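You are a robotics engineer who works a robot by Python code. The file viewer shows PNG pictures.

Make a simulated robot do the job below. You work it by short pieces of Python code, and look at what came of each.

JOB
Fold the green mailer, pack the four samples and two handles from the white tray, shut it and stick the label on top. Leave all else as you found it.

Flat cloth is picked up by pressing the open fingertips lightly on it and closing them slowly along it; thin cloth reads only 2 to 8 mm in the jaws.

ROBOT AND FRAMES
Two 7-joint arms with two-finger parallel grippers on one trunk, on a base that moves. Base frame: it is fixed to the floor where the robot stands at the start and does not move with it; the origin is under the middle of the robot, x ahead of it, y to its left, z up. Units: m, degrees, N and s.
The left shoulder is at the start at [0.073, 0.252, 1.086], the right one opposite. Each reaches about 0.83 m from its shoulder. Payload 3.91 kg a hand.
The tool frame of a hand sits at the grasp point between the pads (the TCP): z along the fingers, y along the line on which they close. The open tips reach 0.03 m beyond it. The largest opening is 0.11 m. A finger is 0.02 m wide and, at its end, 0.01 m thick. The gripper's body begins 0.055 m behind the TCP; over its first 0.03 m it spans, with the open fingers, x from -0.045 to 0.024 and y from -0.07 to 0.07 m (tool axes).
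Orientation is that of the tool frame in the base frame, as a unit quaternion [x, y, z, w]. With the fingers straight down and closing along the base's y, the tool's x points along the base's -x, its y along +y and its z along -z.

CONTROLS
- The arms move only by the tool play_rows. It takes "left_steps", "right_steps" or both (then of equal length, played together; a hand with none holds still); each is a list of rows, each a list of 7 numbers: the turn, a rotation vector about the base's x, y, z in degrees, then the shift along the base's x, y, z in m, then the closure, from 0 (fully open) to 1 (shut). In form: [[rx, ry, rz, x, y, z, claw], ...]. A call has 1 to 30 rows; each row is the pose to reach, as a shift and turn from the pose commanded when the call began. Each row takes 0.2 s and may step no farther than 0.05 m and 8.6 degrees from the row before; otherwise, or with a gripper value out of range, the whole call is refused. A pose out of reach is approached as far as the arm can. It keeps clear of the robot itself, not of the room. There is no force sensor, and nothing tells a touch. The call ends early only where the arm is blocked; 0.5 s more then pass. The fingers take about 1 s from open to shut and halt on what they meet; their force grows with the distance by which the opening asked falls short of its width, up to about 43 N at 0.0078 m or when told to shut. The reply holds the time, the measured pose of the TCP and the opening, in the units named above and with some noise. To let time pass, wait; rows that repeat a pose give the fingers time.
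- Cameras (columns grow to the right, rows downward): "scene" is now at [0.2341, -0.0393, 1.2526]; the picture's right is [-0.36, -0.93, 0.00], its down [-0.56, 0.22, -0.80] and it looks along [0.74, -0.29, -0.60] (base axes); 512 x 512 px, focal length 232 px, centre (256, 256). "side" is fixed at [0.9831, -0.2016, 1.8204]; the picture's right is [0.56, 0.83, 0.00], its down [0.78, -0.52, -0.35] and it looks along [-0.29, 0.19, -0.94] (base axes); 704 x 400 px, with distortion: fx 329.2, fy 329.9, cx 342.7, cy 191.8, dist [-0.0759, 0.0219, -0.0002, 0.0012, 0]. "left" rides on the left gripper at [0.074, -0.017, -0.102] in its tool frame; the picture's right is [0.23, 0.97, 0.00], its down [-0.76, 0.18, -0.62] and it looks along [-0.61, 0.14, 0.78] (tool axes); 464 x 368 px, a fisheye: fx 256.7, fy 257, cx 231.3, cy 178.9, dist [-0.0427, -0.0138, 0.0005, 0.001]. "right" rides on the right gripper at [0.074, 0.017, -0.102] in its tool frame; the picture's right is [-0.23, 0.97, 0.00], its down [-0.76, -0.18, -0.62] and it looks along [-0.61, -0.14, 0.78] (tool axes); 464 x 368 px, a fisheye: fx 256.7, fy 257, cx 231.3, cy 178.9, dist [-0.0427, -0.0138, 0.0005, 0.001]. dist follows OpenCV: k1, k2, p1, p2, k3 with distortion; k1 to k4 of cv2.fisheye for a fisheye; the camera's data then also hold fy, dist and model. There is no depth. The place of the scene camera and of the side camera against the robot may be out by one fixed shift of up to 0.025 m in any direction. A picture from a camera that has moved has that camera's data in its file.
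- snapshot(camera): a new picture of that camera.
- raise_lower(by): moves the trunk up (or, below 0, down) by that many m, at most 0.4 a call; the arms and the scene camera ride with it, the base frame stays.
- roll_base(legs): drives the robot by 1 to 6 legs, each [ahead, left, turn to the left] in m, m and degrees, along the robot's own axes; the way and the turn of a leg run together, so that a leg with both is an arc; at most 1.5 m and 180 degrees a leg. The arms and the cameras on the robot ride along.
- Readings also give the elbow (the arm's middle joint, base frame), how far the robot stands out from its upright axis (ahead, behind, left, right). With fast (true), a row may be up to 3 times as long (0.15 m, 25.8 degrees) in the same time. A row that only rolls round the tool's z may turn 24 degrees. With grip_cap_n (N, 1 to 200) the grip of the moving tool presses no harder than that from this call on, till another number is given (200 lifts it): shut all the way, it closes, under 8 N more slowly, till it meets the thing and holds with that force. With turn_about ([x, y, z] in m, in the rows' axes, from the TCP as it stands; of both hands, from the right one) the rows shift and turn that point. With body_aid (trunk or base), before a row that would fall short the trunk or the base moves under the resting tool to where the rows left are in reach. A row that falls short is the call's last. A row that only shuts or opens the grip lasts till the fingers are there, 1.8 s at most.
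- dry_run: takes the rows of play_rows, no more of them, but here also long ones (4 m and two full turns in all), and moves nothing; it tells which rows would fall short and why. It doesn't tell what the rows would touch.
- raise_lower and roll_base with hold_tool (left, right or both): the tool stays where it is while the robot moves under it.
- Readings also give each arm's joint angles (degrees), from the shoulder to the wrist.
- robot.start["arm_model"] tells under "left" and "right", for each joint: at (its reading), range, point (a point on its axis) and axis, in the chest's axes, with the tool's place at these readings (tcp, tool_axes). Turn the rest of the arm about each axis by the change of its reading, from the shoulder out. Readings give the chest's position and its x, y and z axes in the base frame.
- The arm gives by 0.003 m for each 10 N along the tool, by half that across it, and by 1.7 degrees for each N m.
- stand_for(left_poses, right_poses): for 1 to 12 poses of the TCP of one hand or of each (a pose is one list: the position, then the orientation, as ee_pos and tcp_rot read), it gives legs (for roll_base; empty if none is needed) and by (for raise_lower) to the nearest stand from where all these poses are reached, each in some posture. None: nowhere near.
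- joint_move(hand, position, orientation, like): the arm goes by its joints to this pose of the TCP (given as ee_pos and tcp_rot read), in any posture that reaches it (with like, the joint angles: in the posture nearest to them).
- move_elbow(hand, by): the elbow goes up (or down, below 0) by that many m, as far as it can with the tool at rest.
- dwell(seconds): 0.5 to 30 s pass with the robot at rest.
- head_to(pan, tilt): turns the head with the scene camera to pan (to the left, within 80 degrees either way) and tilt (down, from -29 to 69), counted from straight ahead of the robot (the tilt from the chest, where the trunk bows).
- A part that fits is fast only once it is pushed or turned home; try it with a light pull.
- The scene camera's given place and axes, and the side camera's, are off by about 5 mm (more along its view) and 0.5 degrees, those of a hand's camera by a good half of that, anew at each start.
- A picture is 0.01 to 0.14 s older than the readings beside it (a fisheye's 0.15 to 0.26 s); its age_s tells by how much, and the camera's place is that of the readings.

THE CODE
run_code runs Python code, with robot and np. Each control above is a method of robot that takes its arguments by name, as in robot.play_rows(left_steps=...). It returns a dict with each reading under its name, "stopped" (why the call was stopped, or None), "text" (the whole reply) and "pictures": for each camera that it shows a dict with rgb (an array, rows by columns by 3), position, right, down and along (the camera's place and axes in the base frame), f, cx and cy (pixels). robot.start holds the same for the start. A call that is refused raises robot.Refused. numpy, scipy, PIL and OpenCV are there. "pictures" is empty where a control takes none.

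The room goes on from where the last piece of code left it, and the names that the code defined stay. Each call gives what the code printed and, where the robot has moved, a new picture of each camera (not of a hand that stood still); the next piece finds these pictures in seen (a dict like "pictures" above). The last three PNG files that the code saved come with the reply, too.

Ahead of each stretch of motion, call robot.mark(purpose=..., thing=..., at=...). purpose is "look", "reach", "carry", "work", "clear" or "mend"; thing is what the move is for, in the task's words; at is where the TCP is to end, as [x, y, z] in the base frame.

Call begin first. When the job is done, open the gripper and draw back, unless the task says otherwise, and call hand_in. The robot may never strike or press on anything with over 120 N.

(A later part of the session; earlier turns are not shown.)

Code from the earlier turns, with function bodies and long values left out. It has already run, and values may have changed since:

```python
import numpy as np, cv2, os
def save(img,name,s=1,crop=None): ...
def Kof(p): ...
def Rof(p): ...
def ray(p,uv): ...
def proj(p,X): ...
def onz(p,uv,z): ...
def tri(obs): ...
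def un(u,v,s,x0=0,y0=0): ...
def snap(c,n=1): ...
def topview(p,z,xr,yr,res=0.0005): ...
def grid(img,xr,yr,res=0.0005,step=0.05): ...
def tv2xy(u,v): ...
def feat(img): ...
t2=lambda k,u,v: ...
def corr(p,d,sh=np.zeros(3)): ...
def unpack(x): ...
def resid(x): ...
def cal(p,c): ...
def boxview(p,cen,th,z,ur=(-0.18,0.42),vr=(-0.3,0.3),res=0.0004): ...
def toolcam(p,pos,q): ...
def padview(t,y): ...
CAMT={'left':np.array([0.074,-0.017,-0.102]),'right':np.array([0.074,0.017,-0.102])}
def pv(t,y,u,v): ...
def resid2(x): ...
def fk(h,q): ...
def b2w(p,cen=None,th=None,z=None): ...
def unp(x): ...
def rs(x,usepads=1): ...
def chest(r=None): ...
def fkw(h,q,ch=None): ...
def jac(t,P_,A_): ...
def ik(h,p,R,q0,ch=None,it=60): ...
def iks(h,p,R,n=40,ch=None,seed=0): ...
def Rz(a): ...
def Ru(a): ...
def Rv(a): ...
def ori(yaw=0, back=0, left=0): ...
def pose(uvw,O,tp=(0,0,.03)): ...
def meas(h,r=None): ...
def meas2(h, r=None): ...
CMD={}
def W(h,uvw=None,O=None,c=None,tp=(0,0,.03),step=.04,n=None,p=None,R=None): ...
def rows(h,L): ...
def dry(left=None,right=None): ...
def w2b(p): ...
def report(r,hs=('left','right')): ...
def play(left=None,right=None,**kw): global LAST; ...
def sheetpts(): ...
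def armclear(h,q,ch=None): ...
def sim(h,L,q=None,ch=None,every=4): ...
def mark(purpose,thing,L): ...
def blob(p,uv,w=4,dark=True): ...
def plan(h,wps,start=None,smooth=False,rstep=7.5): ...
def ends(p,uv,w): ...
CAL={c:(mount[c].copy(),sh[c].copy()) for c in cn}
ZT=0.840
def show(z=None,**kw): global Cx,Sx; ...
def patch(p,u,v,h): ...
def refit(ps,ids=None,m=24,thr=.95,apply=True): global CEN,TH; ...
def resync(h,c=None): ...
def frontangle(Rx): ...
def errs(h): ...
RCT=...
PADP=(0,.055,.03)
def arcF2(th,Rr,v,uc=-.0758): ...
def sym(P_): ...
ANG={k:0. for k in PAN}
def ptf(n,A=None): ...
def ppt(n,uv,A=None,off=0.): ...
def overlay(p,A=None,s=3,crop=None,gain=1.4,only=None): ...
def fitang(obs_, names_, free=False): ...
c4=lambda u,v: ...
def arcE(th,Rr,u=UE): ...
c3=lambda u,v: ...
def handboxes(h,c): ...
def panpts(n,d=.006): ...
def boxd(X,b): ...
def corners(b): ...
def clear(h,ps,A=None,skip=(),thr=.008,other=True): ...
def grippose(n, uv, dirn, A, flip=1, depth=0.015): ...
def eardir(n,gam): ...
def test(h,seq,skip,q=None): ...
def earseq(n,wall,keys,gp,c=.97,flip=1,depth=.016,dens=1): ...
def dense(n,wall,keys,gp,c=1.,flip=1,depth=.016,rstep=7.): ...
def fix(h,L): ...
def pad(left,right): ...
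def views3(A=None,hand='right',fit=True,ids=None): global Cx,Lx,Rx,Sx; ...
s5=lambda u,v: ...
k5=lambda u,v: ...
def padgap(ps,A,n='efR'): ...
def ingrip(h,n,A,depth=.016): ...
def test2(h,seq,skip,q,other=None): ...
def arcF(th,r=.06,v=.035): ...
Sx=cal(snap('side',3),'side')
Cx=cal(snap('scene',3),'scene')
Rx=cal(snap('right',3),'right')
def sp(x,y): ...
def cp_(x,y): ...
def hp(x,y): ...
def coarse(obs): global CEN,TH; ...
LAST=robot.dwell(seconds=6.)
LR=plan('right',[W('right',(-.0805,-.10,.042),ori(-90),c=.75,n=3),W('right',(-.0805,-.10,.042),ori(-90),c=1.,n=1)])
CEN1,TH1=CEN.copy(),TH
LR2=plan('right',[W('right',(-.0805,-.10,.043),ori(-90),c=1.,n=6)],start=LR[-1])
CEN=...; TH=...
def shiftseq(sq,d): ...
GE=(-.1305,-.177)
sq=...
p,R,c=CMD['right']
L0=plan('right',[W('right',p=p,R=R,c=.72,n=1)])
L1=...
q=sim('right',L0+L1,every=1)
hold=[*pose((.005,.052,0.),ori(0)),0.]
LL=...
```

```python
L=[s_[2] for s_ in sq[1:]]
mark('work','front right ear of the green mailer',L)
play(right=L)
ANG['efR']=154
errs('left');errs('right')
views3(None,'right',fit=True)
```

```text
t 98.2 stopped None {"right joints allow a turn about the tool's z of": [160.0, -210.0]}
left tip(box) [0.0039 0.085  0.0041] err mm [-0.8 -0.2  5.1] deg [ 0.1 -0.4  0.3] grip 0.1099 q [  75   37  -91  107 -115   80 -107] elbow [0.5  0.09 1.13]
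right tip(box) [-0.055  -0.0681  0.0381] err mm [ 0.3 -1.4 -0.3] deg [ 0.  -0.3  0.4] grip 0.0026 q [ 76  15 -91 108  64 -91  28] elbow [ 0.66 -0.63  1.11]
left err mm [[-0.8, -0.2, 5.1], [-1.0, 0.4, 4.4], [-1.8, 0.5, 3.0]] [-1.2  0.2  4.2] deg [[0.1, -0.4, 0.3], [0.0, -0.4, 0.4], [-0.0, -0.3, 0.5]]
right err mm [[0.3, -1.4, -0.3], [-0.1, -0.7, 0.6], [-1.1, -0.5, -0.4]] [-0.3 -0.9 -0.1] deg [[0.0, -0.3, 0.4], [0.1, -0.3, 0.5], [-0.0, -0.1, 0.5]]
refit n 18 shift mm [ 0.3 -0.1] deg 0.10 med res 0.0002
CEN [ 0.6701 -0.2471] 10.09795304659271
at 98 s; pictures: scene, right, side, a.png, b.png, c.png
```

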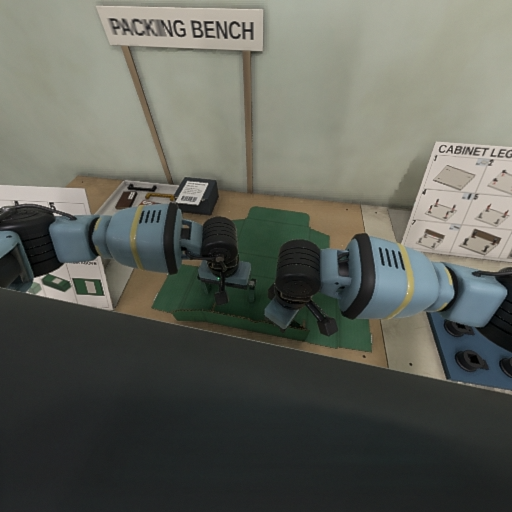

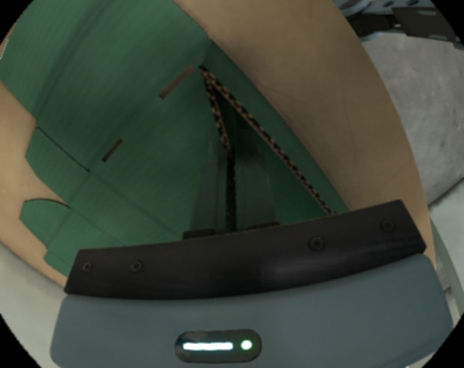

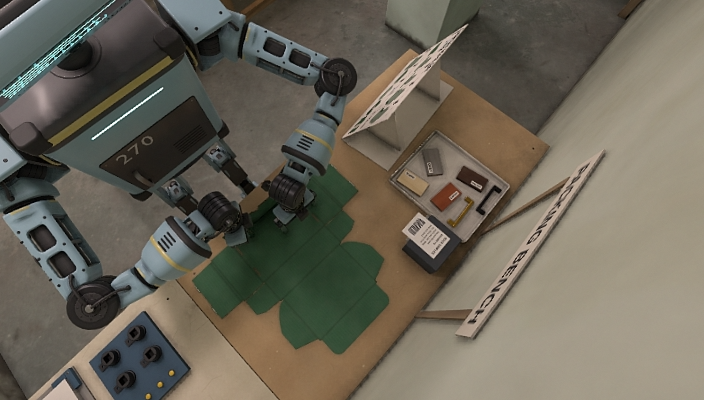

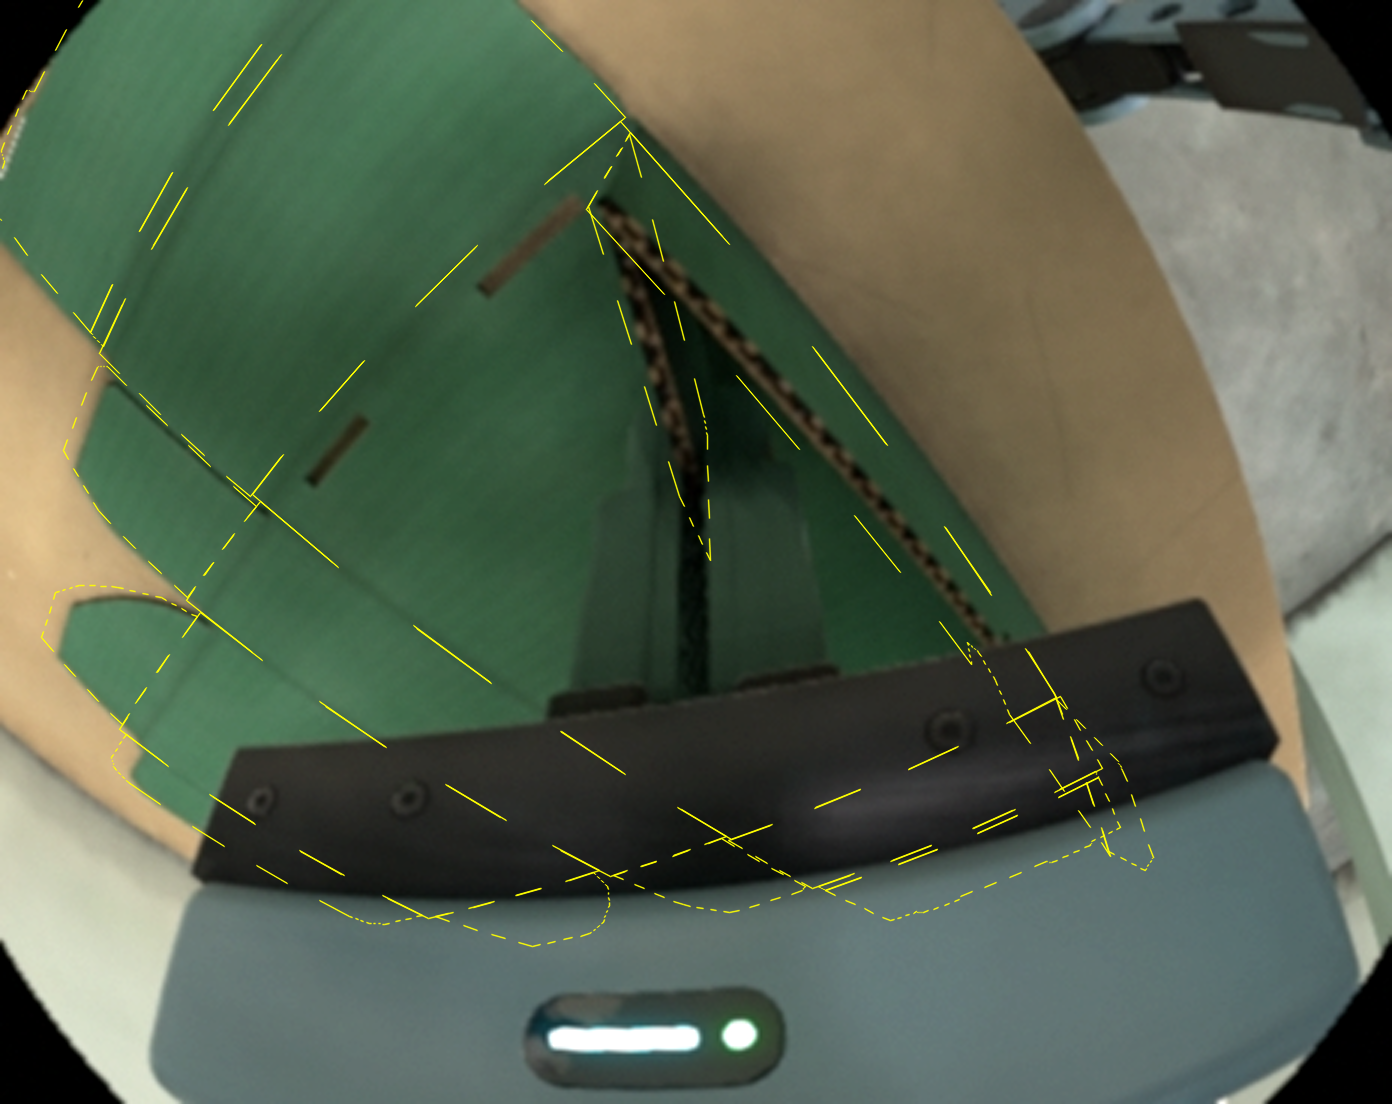

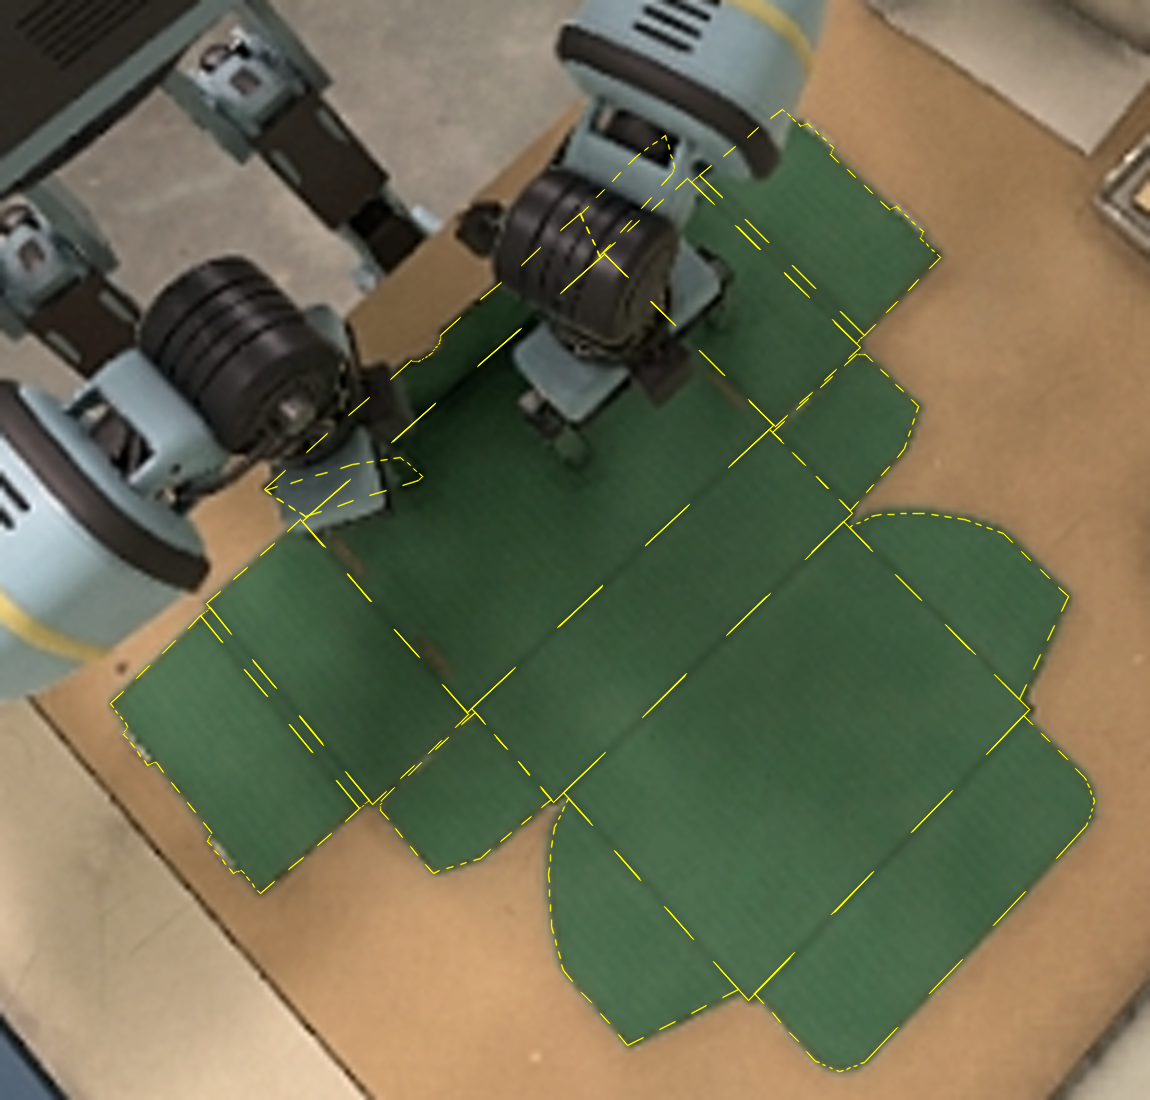

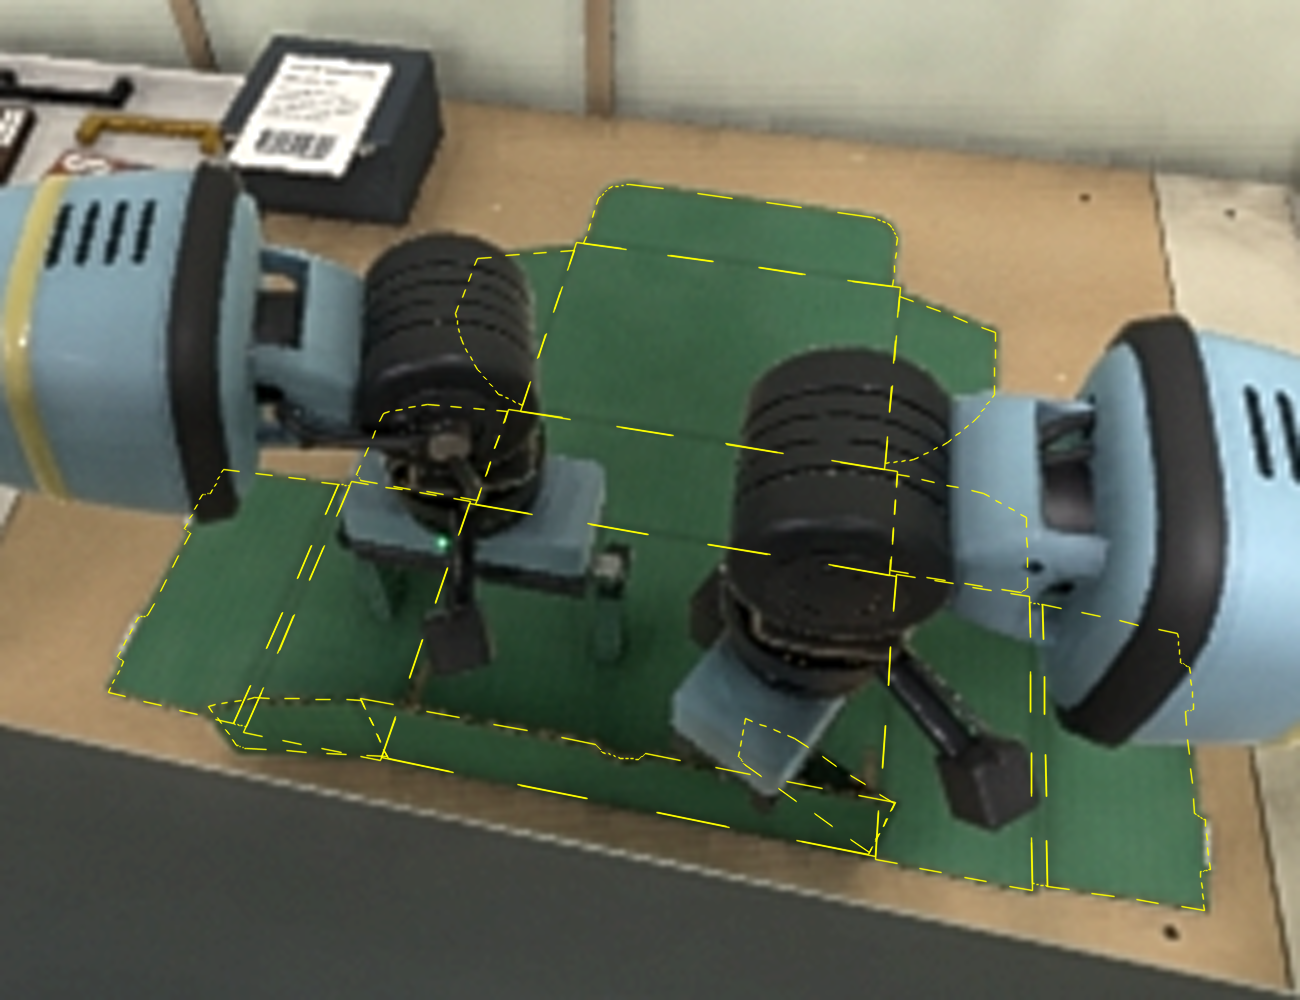

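```python
p,R,c=CMD['right']
O180=ori(180,left=-2.2);UB=.108
wps=[W('right',p=p-.009*R[:,1],R=R,c=.8,n=2),W('right',(-.030,-.083,.05),ori(68),c=.72,n=2),W('right',(-.015,-.098,.085),ori(78),c=.65,n=2),W('right',(.05,-.125,.09),ori(130),c=.2),W('right',(UB,-.203,.025),O180,tp=PADP,c=0.)]
LR=plan('right',wps);print(len(LR))
A=dict(ANG);A['efR']=95
sim('right',LR,every=4)
for b in LR[5:]: print(w2b(b[0]).round(3),clear('right',b,A))
```

```text
20
  right 3 [ 78.  18. -89. 105.  68. -90.  19.] err 0.0000 elbow [ 0.67 -0.64  1.12] sheet 0.40
  right 7 [ 84.  21. -88. 104.  74. -90. -11.] err 0.0000 elbow [ 0.68 -0.66  1.16] sheet 0.42
  right 11 [ 87.  22. -89.  97.  77. -87. -47.] err 0.0000 elbow [ 0.68 -0.66  1.17] sheet 0.44
  right 15 [ 86.  22. -92.  89.  77. -82. -83.] err 0.0000 elbow [ 0.68 -0.66  1.17] sheet 0.46
  right 19 [  85.   20.  -94.   79.   78.  -76. -120.] err 0.0000 elbow [ 0.68 -0.65  1.16] sheet 0.48
right max err 0.0001 min sheet clearance 0.383
[-0.015 -0.098  0.115] {}
[-0.006 -0.102  0.116] {}
[ 0.004 -0.106  0.116] {}
[ 0.013 -0.11   0.117] {}
[ 0.022 -0.113  0.118] {}
[ 0.031 -0.117  0.119] {}
[ 0.041 -0.121  0.119] {}
[ 0.05  -0.125  0.12 ] {}
[ 0.058 -0.128  0.111] {}
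[ 0.067 -0.132  0.102] {}
[ 0.075 -0.135  0.093] {}
[ 0.083 -0.139  0.084] {}
[ 0.091 -0.142  0.075] {}
[ 0.1   -0.146  0.066] {}
[ 0.108 -0.149  0.057] {}
at 98 s; pictures: none, as the robot has not moved
```

```python
LAST=robot.dwell(seconds=7.5)
mark('reach','back right ear of the green mailer',LR)
play(right=LR,grip_cap_n=200)
ANG['efR']=92
errs('left');errs('right')
views3(None,'right',fit=True)
```

```text
t 110.1 stopped None {"right joints allow a turn about the tool's z of": [330.0, -50.0]}
left tip(box) [0.0038 0.0851 0.0041] err mm [-0.7 -0.1  5.1] deg [ 0.1 -0.4  0.3] grip 0.1099 q [  75   37  -91  107 -115   80 -107] elbow [0.5  0.09 1.13]
right tip(box) [ 0.1079 -0.1494  0.0269] err mm [ 0.  -1.2 -0.2] deg [-0.2  0.2  0.1] grip 0.1099 q [  84   20  -94   79   78  -77 -120] elbow [ 0.68 -0.66  1.15]
left err mm [[-0.7, -0.1, 5.1], [-0.9, 0.5, 4.4], [-1.6, 0.7, 3.4]] [-1.1  0.4  4.3] deg [[0.1, -0.4, 0.3], [0.0, -0.4, 0.4], [0.0, -0.3, 0.4]]
right err mm [[0.0, -1.2, -0.2], [-0.6, -1.3, 0.8], [-0.6, -0.8, -0.6]] [-0.4 -1.1  0. ] deg [[-0.2, 0.2, 0.1], [-0.1, 0.2, 0.2], [-0.3, 0.1, 0.2]]
refit n 13 shift mm [-0.1  0.3] deg -0.03 med res 0.0002
CEN [ 0.67   -0.2468] 10.070442827196825
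at 110 s; pictures: scene, right, side, a.png, b.png, c.png
```

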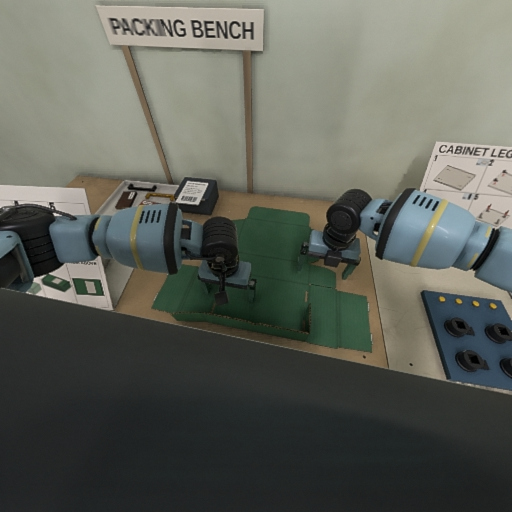

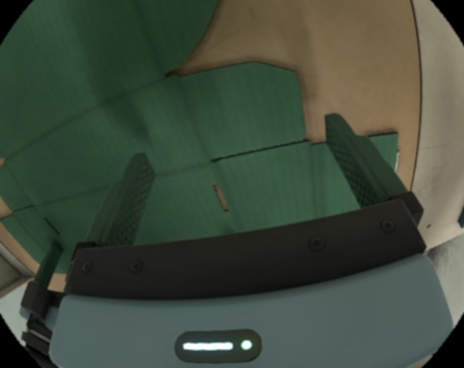

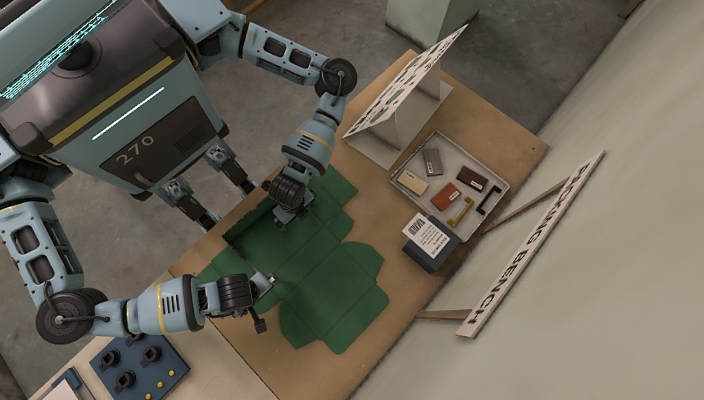

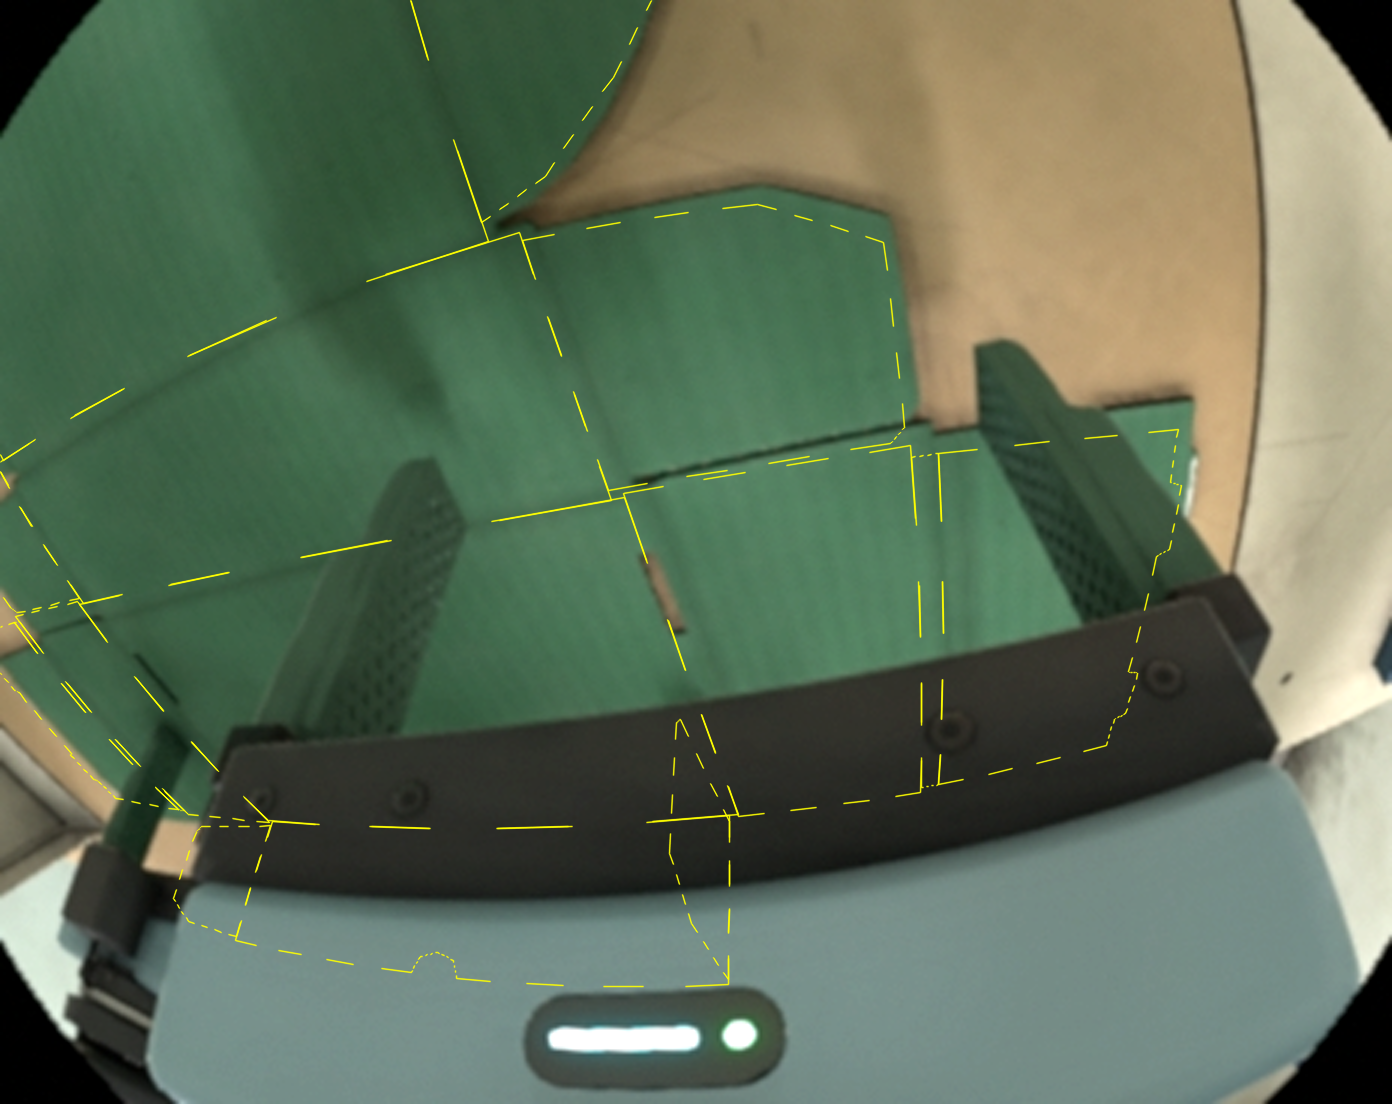

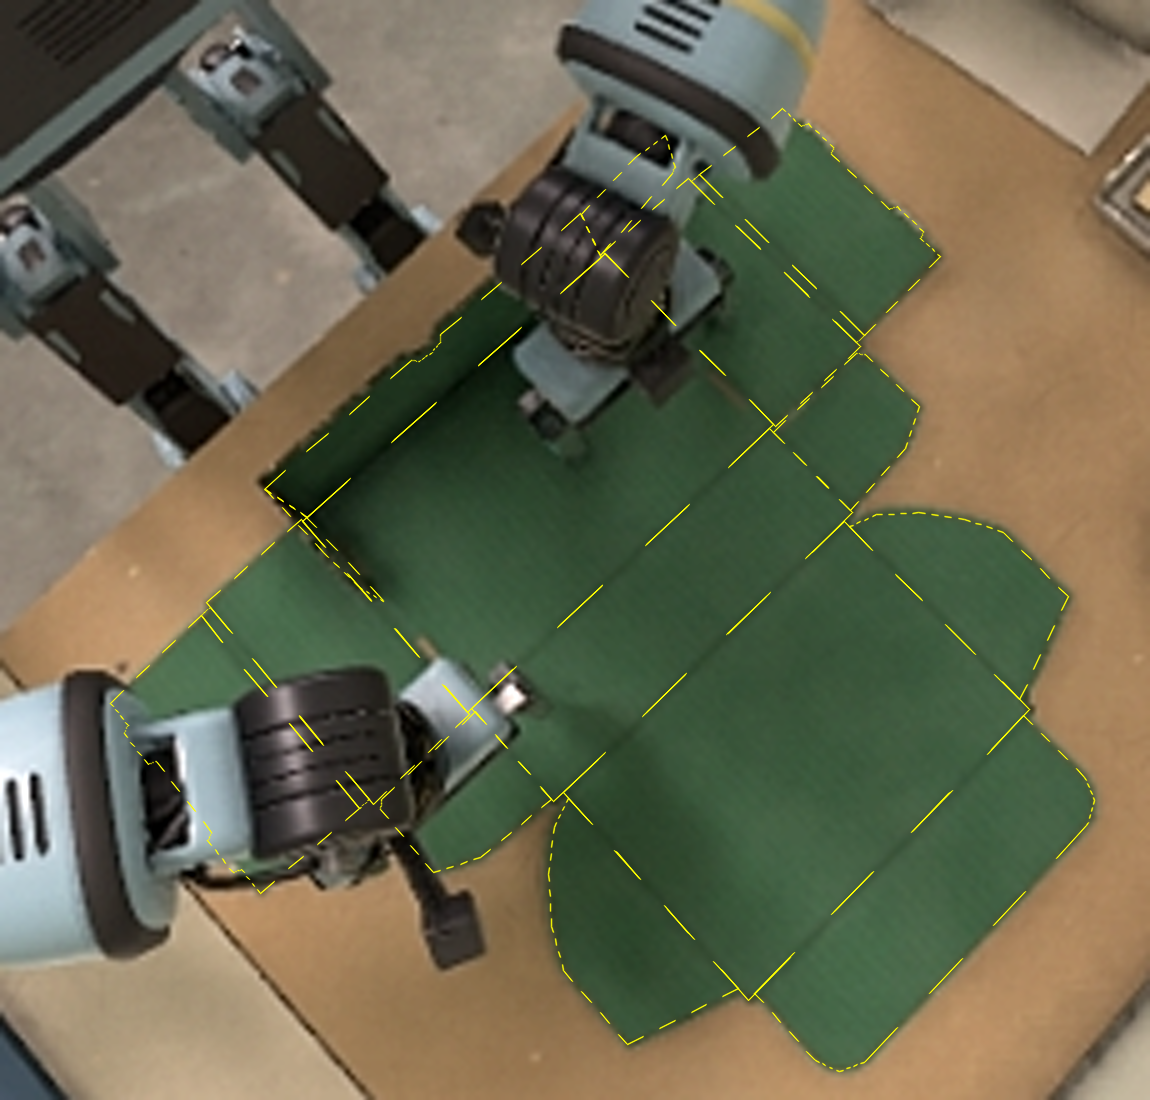

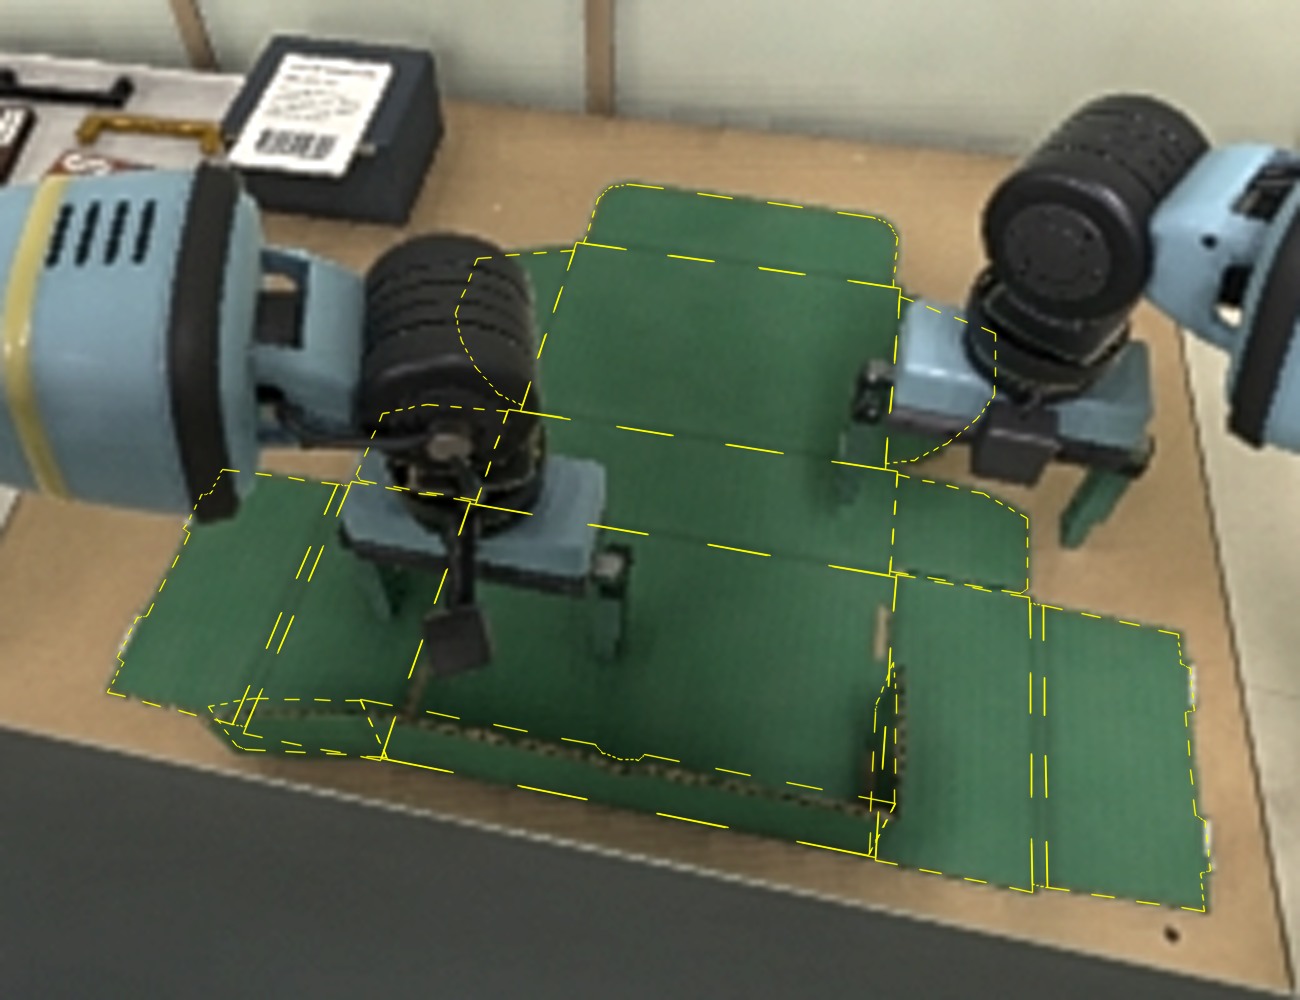

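```python
HIST=[('r180',Rx,Sx,Cx,CEN.copy(),TH)]
def fingover(p,h,im,s=3,c=None):
    pp,R=meas(h,LAST);g=LAST[h+'_grip_width']/2
    # hand pose from the picture's own camera data
    raw=robot.snapshot(camera=h)['pictures'][h];Rh=Rof(raw)@RCT[h].T;ph=np.array(raw['position'])-Rh@CAMT[h];pc=cal(raw,h)
    for sg in(1,-1):
        X=np.array([[.01,sg*g,0],[.01,sg*g,.03],[-.01,sg*g,.03],[-.01,sg*g,0]]);X2=np.array([[.01,sg*g,.03],[.01,sg*(g+.01),.03],[.01,sg*(g+.01),0]])
        for Y in(X,X2):
            uv=(proj(pc,Y@Rh.T+ph)+.5)*s-.5;cv2.polylines(im,[uv.round().astype(np.int32)],False,(255,0,0),1,cv2.LINE_AA)
    return im
print(CAL)
save(fingover(Rx,'right',overlay(Rx)),'a.png')
for i in range(5):
    q=cal(snap('right',1),'right');print(w2b(onz(q,hp(915,400),ZT+.003)).round(4) if True else '',w2b(onz(q,hp(890,215),ZT+.003)).round(4),w2b(q['position']).round(4))
fitang([(Cx,'front',(-.1505,-.119),cp_(893,818)),(Cx,'front',(-.1505,.06),cp_(489,736)),(Sx,'front',(-.1505,-.119),sp(260,483)),(Cx,'efR',(-.132,-.1937),cp_(905,668))],['front','efR'])
```

```text
{'side': (array([-0.001 ,  0.0001,  0.0038,  0.0023, -0.002 ,  0.0088]), array([-0.0101, -0.0056, -0.0019])), 'scene': (array([-0.0026, -0.0024,  0.0025, -0.0044,  0.0037,  0.0032]), array([-0.0101, -0.0055, -0.0014])), 'left': (array([-0.0002,  0.0042, -0.001 ,  0.0013,  0.0016, -0.0042]), array([0., 0., 0.])), 'right': (array([-0.0014, -0.0019, -0.0003,  0.0036,  0.0021,  0.0014]), array([0., 0., 0.]))}
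[[ 0.0928 -0.1968  0.003 ]] [[ 0.1382 -0.1959  0.003 ]] [ 0.1838 -0.17    0.1581]
[[ 0.0928 -0.1968  0.003 ]] [[ 0.1382 -0.1959  0.003 ]] [ 0.1838 -0.17    0.1581]
[[ 0.0928 -0.1968  0.003 ]] [[ 0.1382 -0.1959  0.003 ]] [ 0.1838 -0.17    0.1581]
[[ 0.0928 -0.1968  0.003 ]] [[ 0.1382 -0.1959  0.003 ]] [ 0.1838 -0.17    0.1581]
[[ 0.0928 -0.1968  0.003 ]] [[ 0.1382 -0.1959  0.003 ]] [ 0.1838 -0.17    0.1581]
{'front': np.float64(84.5), 'efR': np.float64(88.1)} [] res [ 0.2 -0.4 -1.1 -0.1 -0.4 -0.3  0.  -0.2]
at 110 s; pictures: a.png
```

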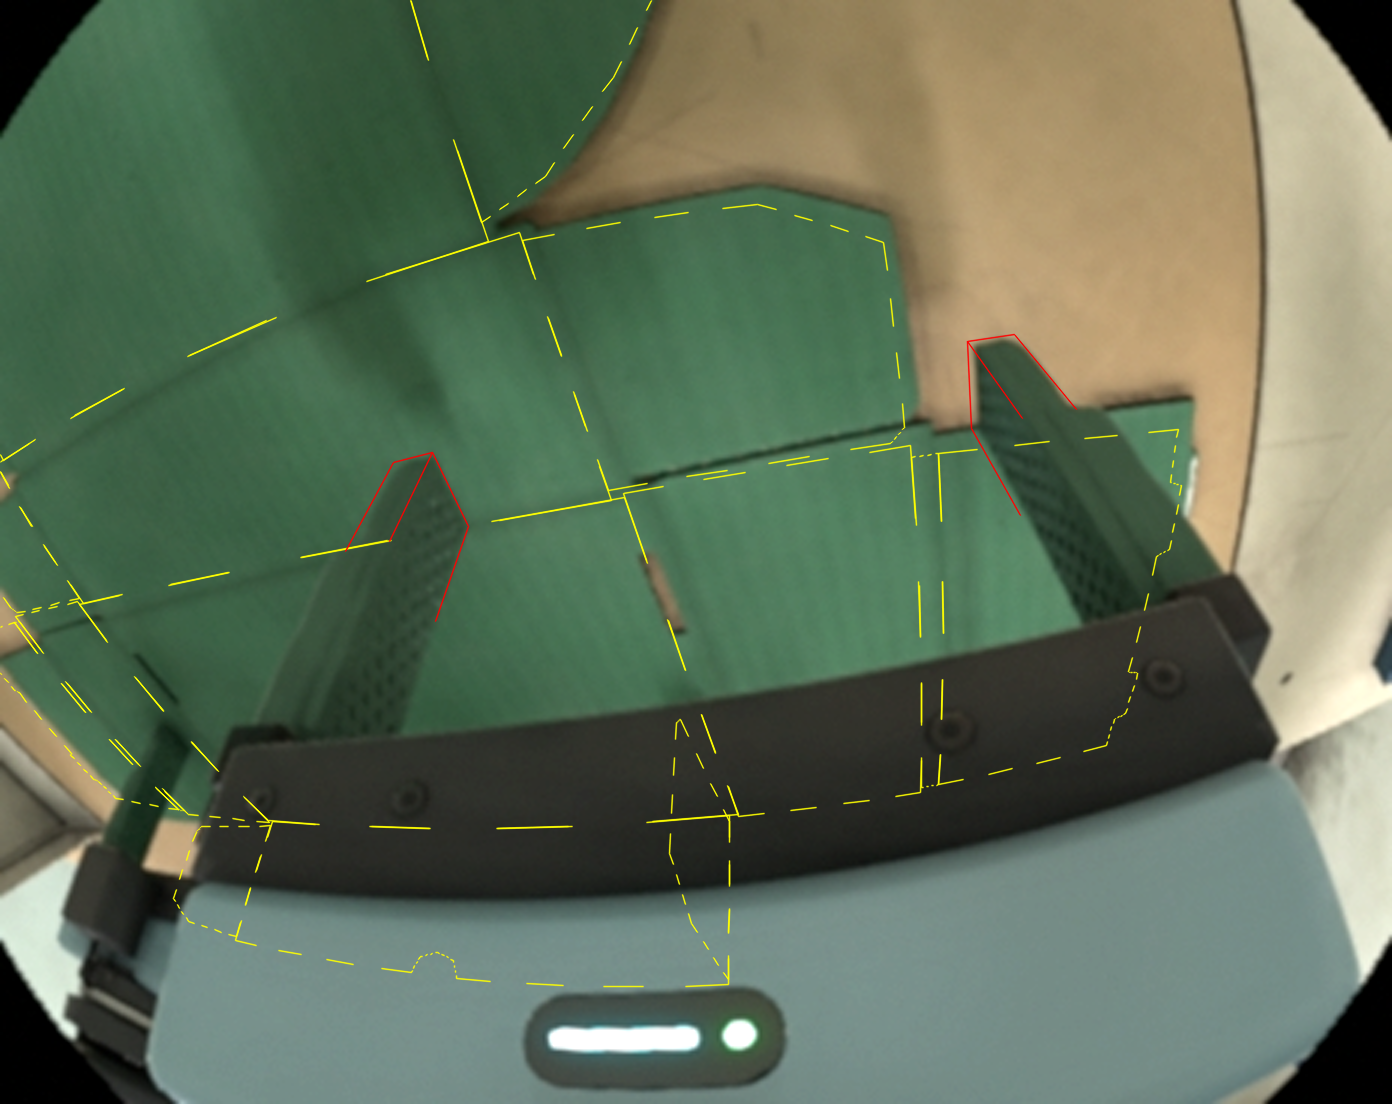

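```python
ANG.update(front=84.5,efR=88)
LE=.0747;UB=.110
LL=plan('left',[W('left',(.005,.085,-.008),ori(0),n=2)])
wps=[W('right',(UB,-.200,.008),O180,tp=PADP,n=1),W('right',(UB,-.199,.0003),O180,tp=PADP,n=2),W('right',(UB,-.119-LE+.0028,.0),O180,tp=PADP,n=3),W('right',(UB,-.119-LE+.0028,.0),O180,tp=PADP,n=1)]
wps+=[W('right',arcE(a,LE-.003+(.0005 if a>20 else 0),UB),O180,tp=PADP,n=1) for a in (3,7,12,18,25,33,42,51,60,68)]
LR=plan('right',wps)
mark('work','back right ear of the green mailer',LR)
play(left=LL,right=LR)
ANG['ebR']=68
errs('left');errs('right')
views3(None,'right',fit=True)
```

```text
t 114.5 stopped None {"left joints allow a turn about the tool's z of": [70.0, -310.0], "right joints allow a turn about the tool's z of": [320.0, -50.0]}
left tip(box) [0.003  0.0862 0.0037] err mm [-2.2  1.1 11.7] deg [ 0.1 -0.4  0.1] grip 0.1099 q [  75   37  -91  107 -115   80 -107] elbow [0.49 0.09 1.13]
right tip(box) [ 0.1108 -0.0906  0.0685] err mm [ 0.7  0.7 -1.7] deg [-0.2 -0.1  0. ] grip 0.1099 q [  88   12  -92   76   80  -81 -116] elbow [ 0.68 -0.61  1.17]
left err mm [[-2.2, 1.1, 11.7], [-1.5, 0.4, 11.3], [-2.1, -0.8, 12.4]] [-1.9  0.2 11.8] deg [[0.1, -0.4, 0.1], [0.0, -0.4, 0.3], [-0.1, -0.3, 0.2]]
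right err mm [[0.7, 0.7, -1.7], [1.8, 0.6, -1.6], [-0.6, 0.8, 0.7]] [ 0.6  0.7 -0.9] deg [[-0.2, -0.1, 0.0], [-0.1, 0.1, 0.1], [-0.2, -0.1, 0.2]]
refit n 14 shift mm [0.2 0. ] deg 0.04 med res 0.0003
CEN [ 0.6702 -0.2467] 10.109687915331829
at 114 s; pictures: scene, right, side, a.png, b.png, c.png
```

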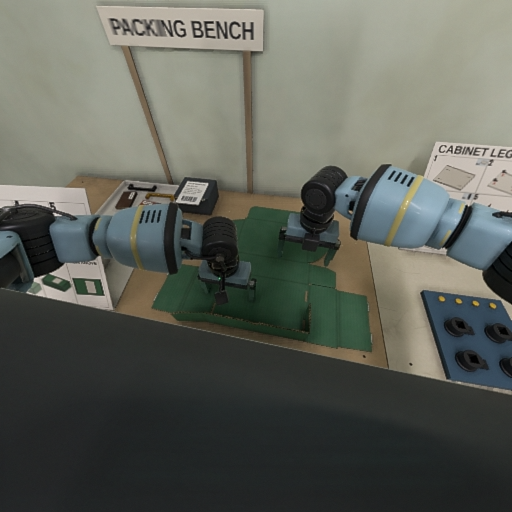

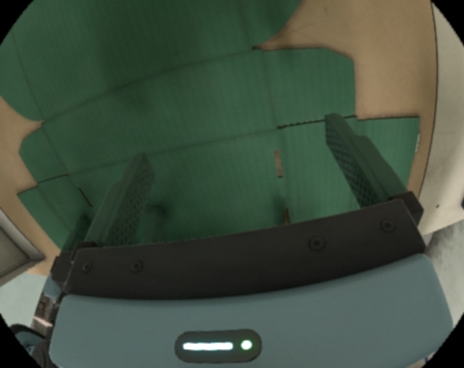

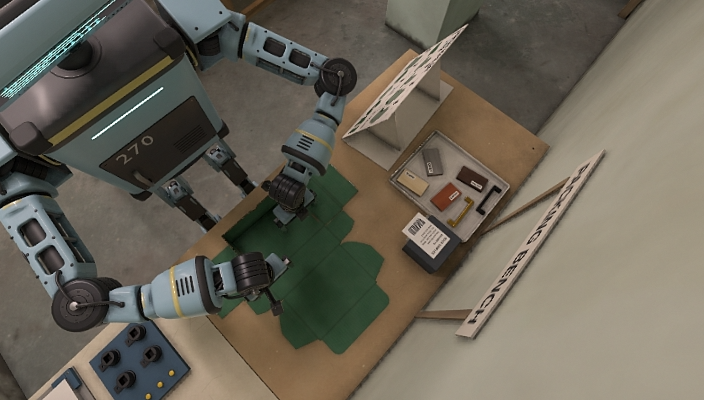

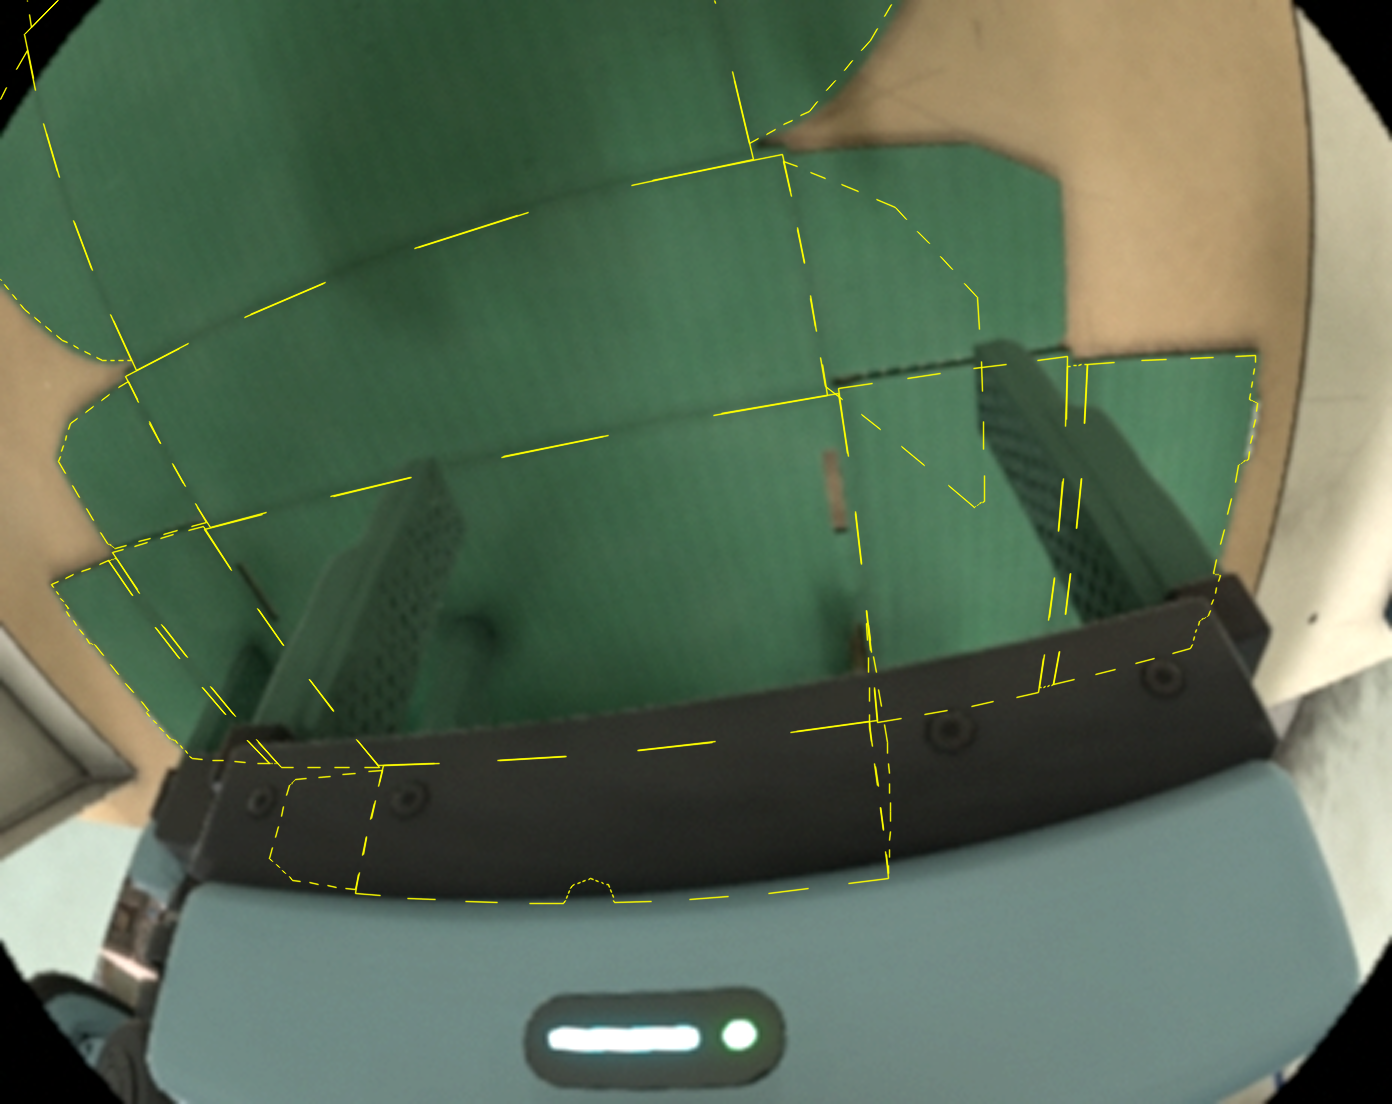

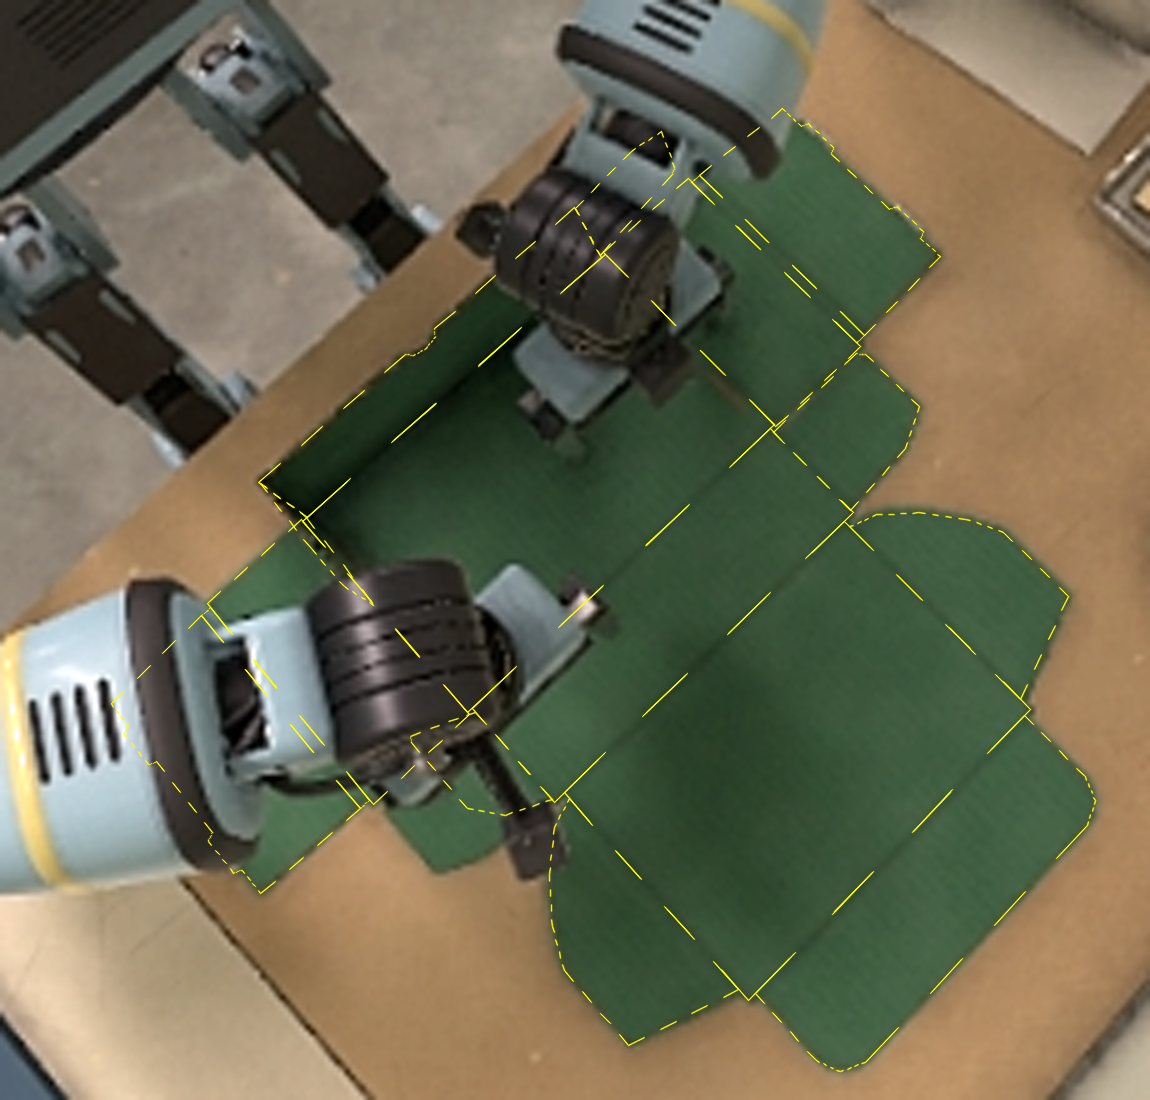

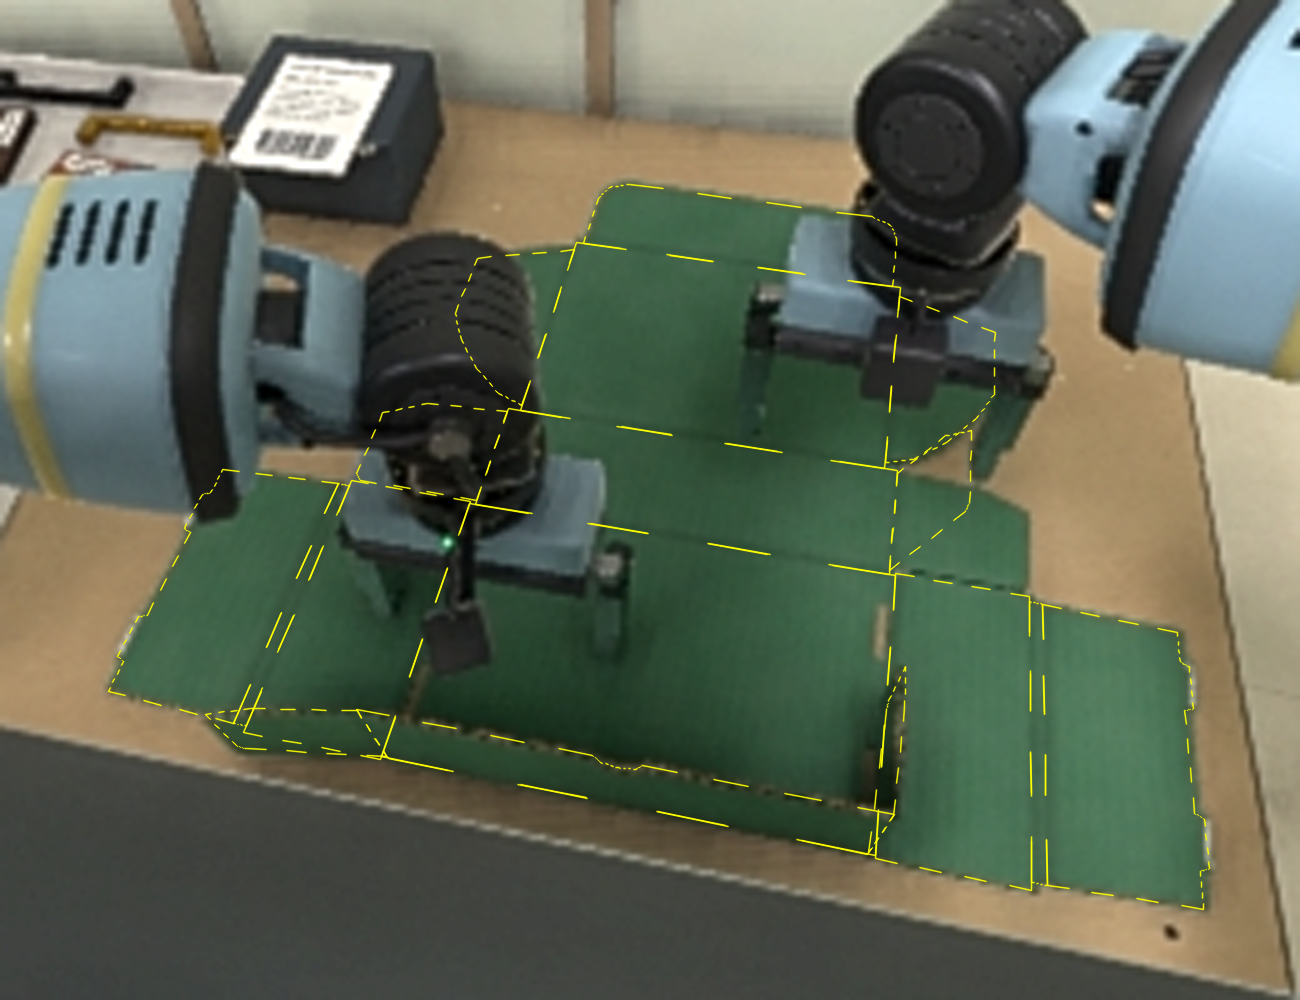

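```python
ANG['ebR']=0
O180=ori(180,left=-6)
wps=[W('right',(UB,-.185,.035),O180,tp=PADP,n=2),W('right',(UB,-.200,.008),O180,tp=PADP,n=1),W('right',(UB,-.1985,-.0005),O180,tp=PADP,n=2),W('right',(UB,-.119-LE+.0045,-.0005),O180,tp=PADP,n=3)]
LR=plan('right',wps)
mark('mend','back right ear of the green mailer',LR)
play(right=LR)
errs('left');errs('right')
m,Rm=meas2('right');print('pad',w2b(m.mean(0)+Rm@np.array(PADP)).round(4))
views3(None,'right',fit=True)
save(overlay(Rx,s=10,crop=(290,90,380,170),only=['x']),'c.png')
```

```text
t 116.2 stopped None {"right joints allow a turn about the tool's z of": [330.0, -50.0]}
left tip(box) [0.003  0.0861 0.0037] err mm [-2.1  1.1 11.7] deg [ 0.1 -0.4  0.1] grip 0.1099 q [  75   37  -91  107 -115   80 -107] elbow [0.49 0.09 1.12]
right tip(box) [ 0.1111 -0.1404  0.006 ] err mm [ 1.  -5.3  0.8] deg [-1.2 -0.2 -0.4] grip 0.1099 q [  82   19  -94   76   78  -73 -122] elbow [ 0.67 -0.65  1.14]
left err mm [[-2.1, 1.1, 11.7], [-1.5, 0.4, 11.3], [-1.2, -0.2, 12.6]] [-1.6  0.4 11.9] deg [[0.1, -0.4, 0.1], [0.0, -0.4, 0.3], [-0.0, -0.4, 0.3]]
right err mm [[1.0, -5.3, 0.8], [3.0, -4.8, -0.7], [1.1, -4.9, 1.9]] [ 1.7 -5.   0.7] deg [[-1.2, -0.2, -0.4], [-1.1, -0.0, -0.4], [-1.2, -0.1, -0.2]]
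pad [ 0.1115 -0.1949  0.0012]
refit n 13 shift mm [0.1 0.2] deg -0.01 med res 0.0004
CEN [ 0.6703 -0.2466] 10.098938912646588
at 116 s; pictures: scene, right, side, a.png, b.png, c.png
```

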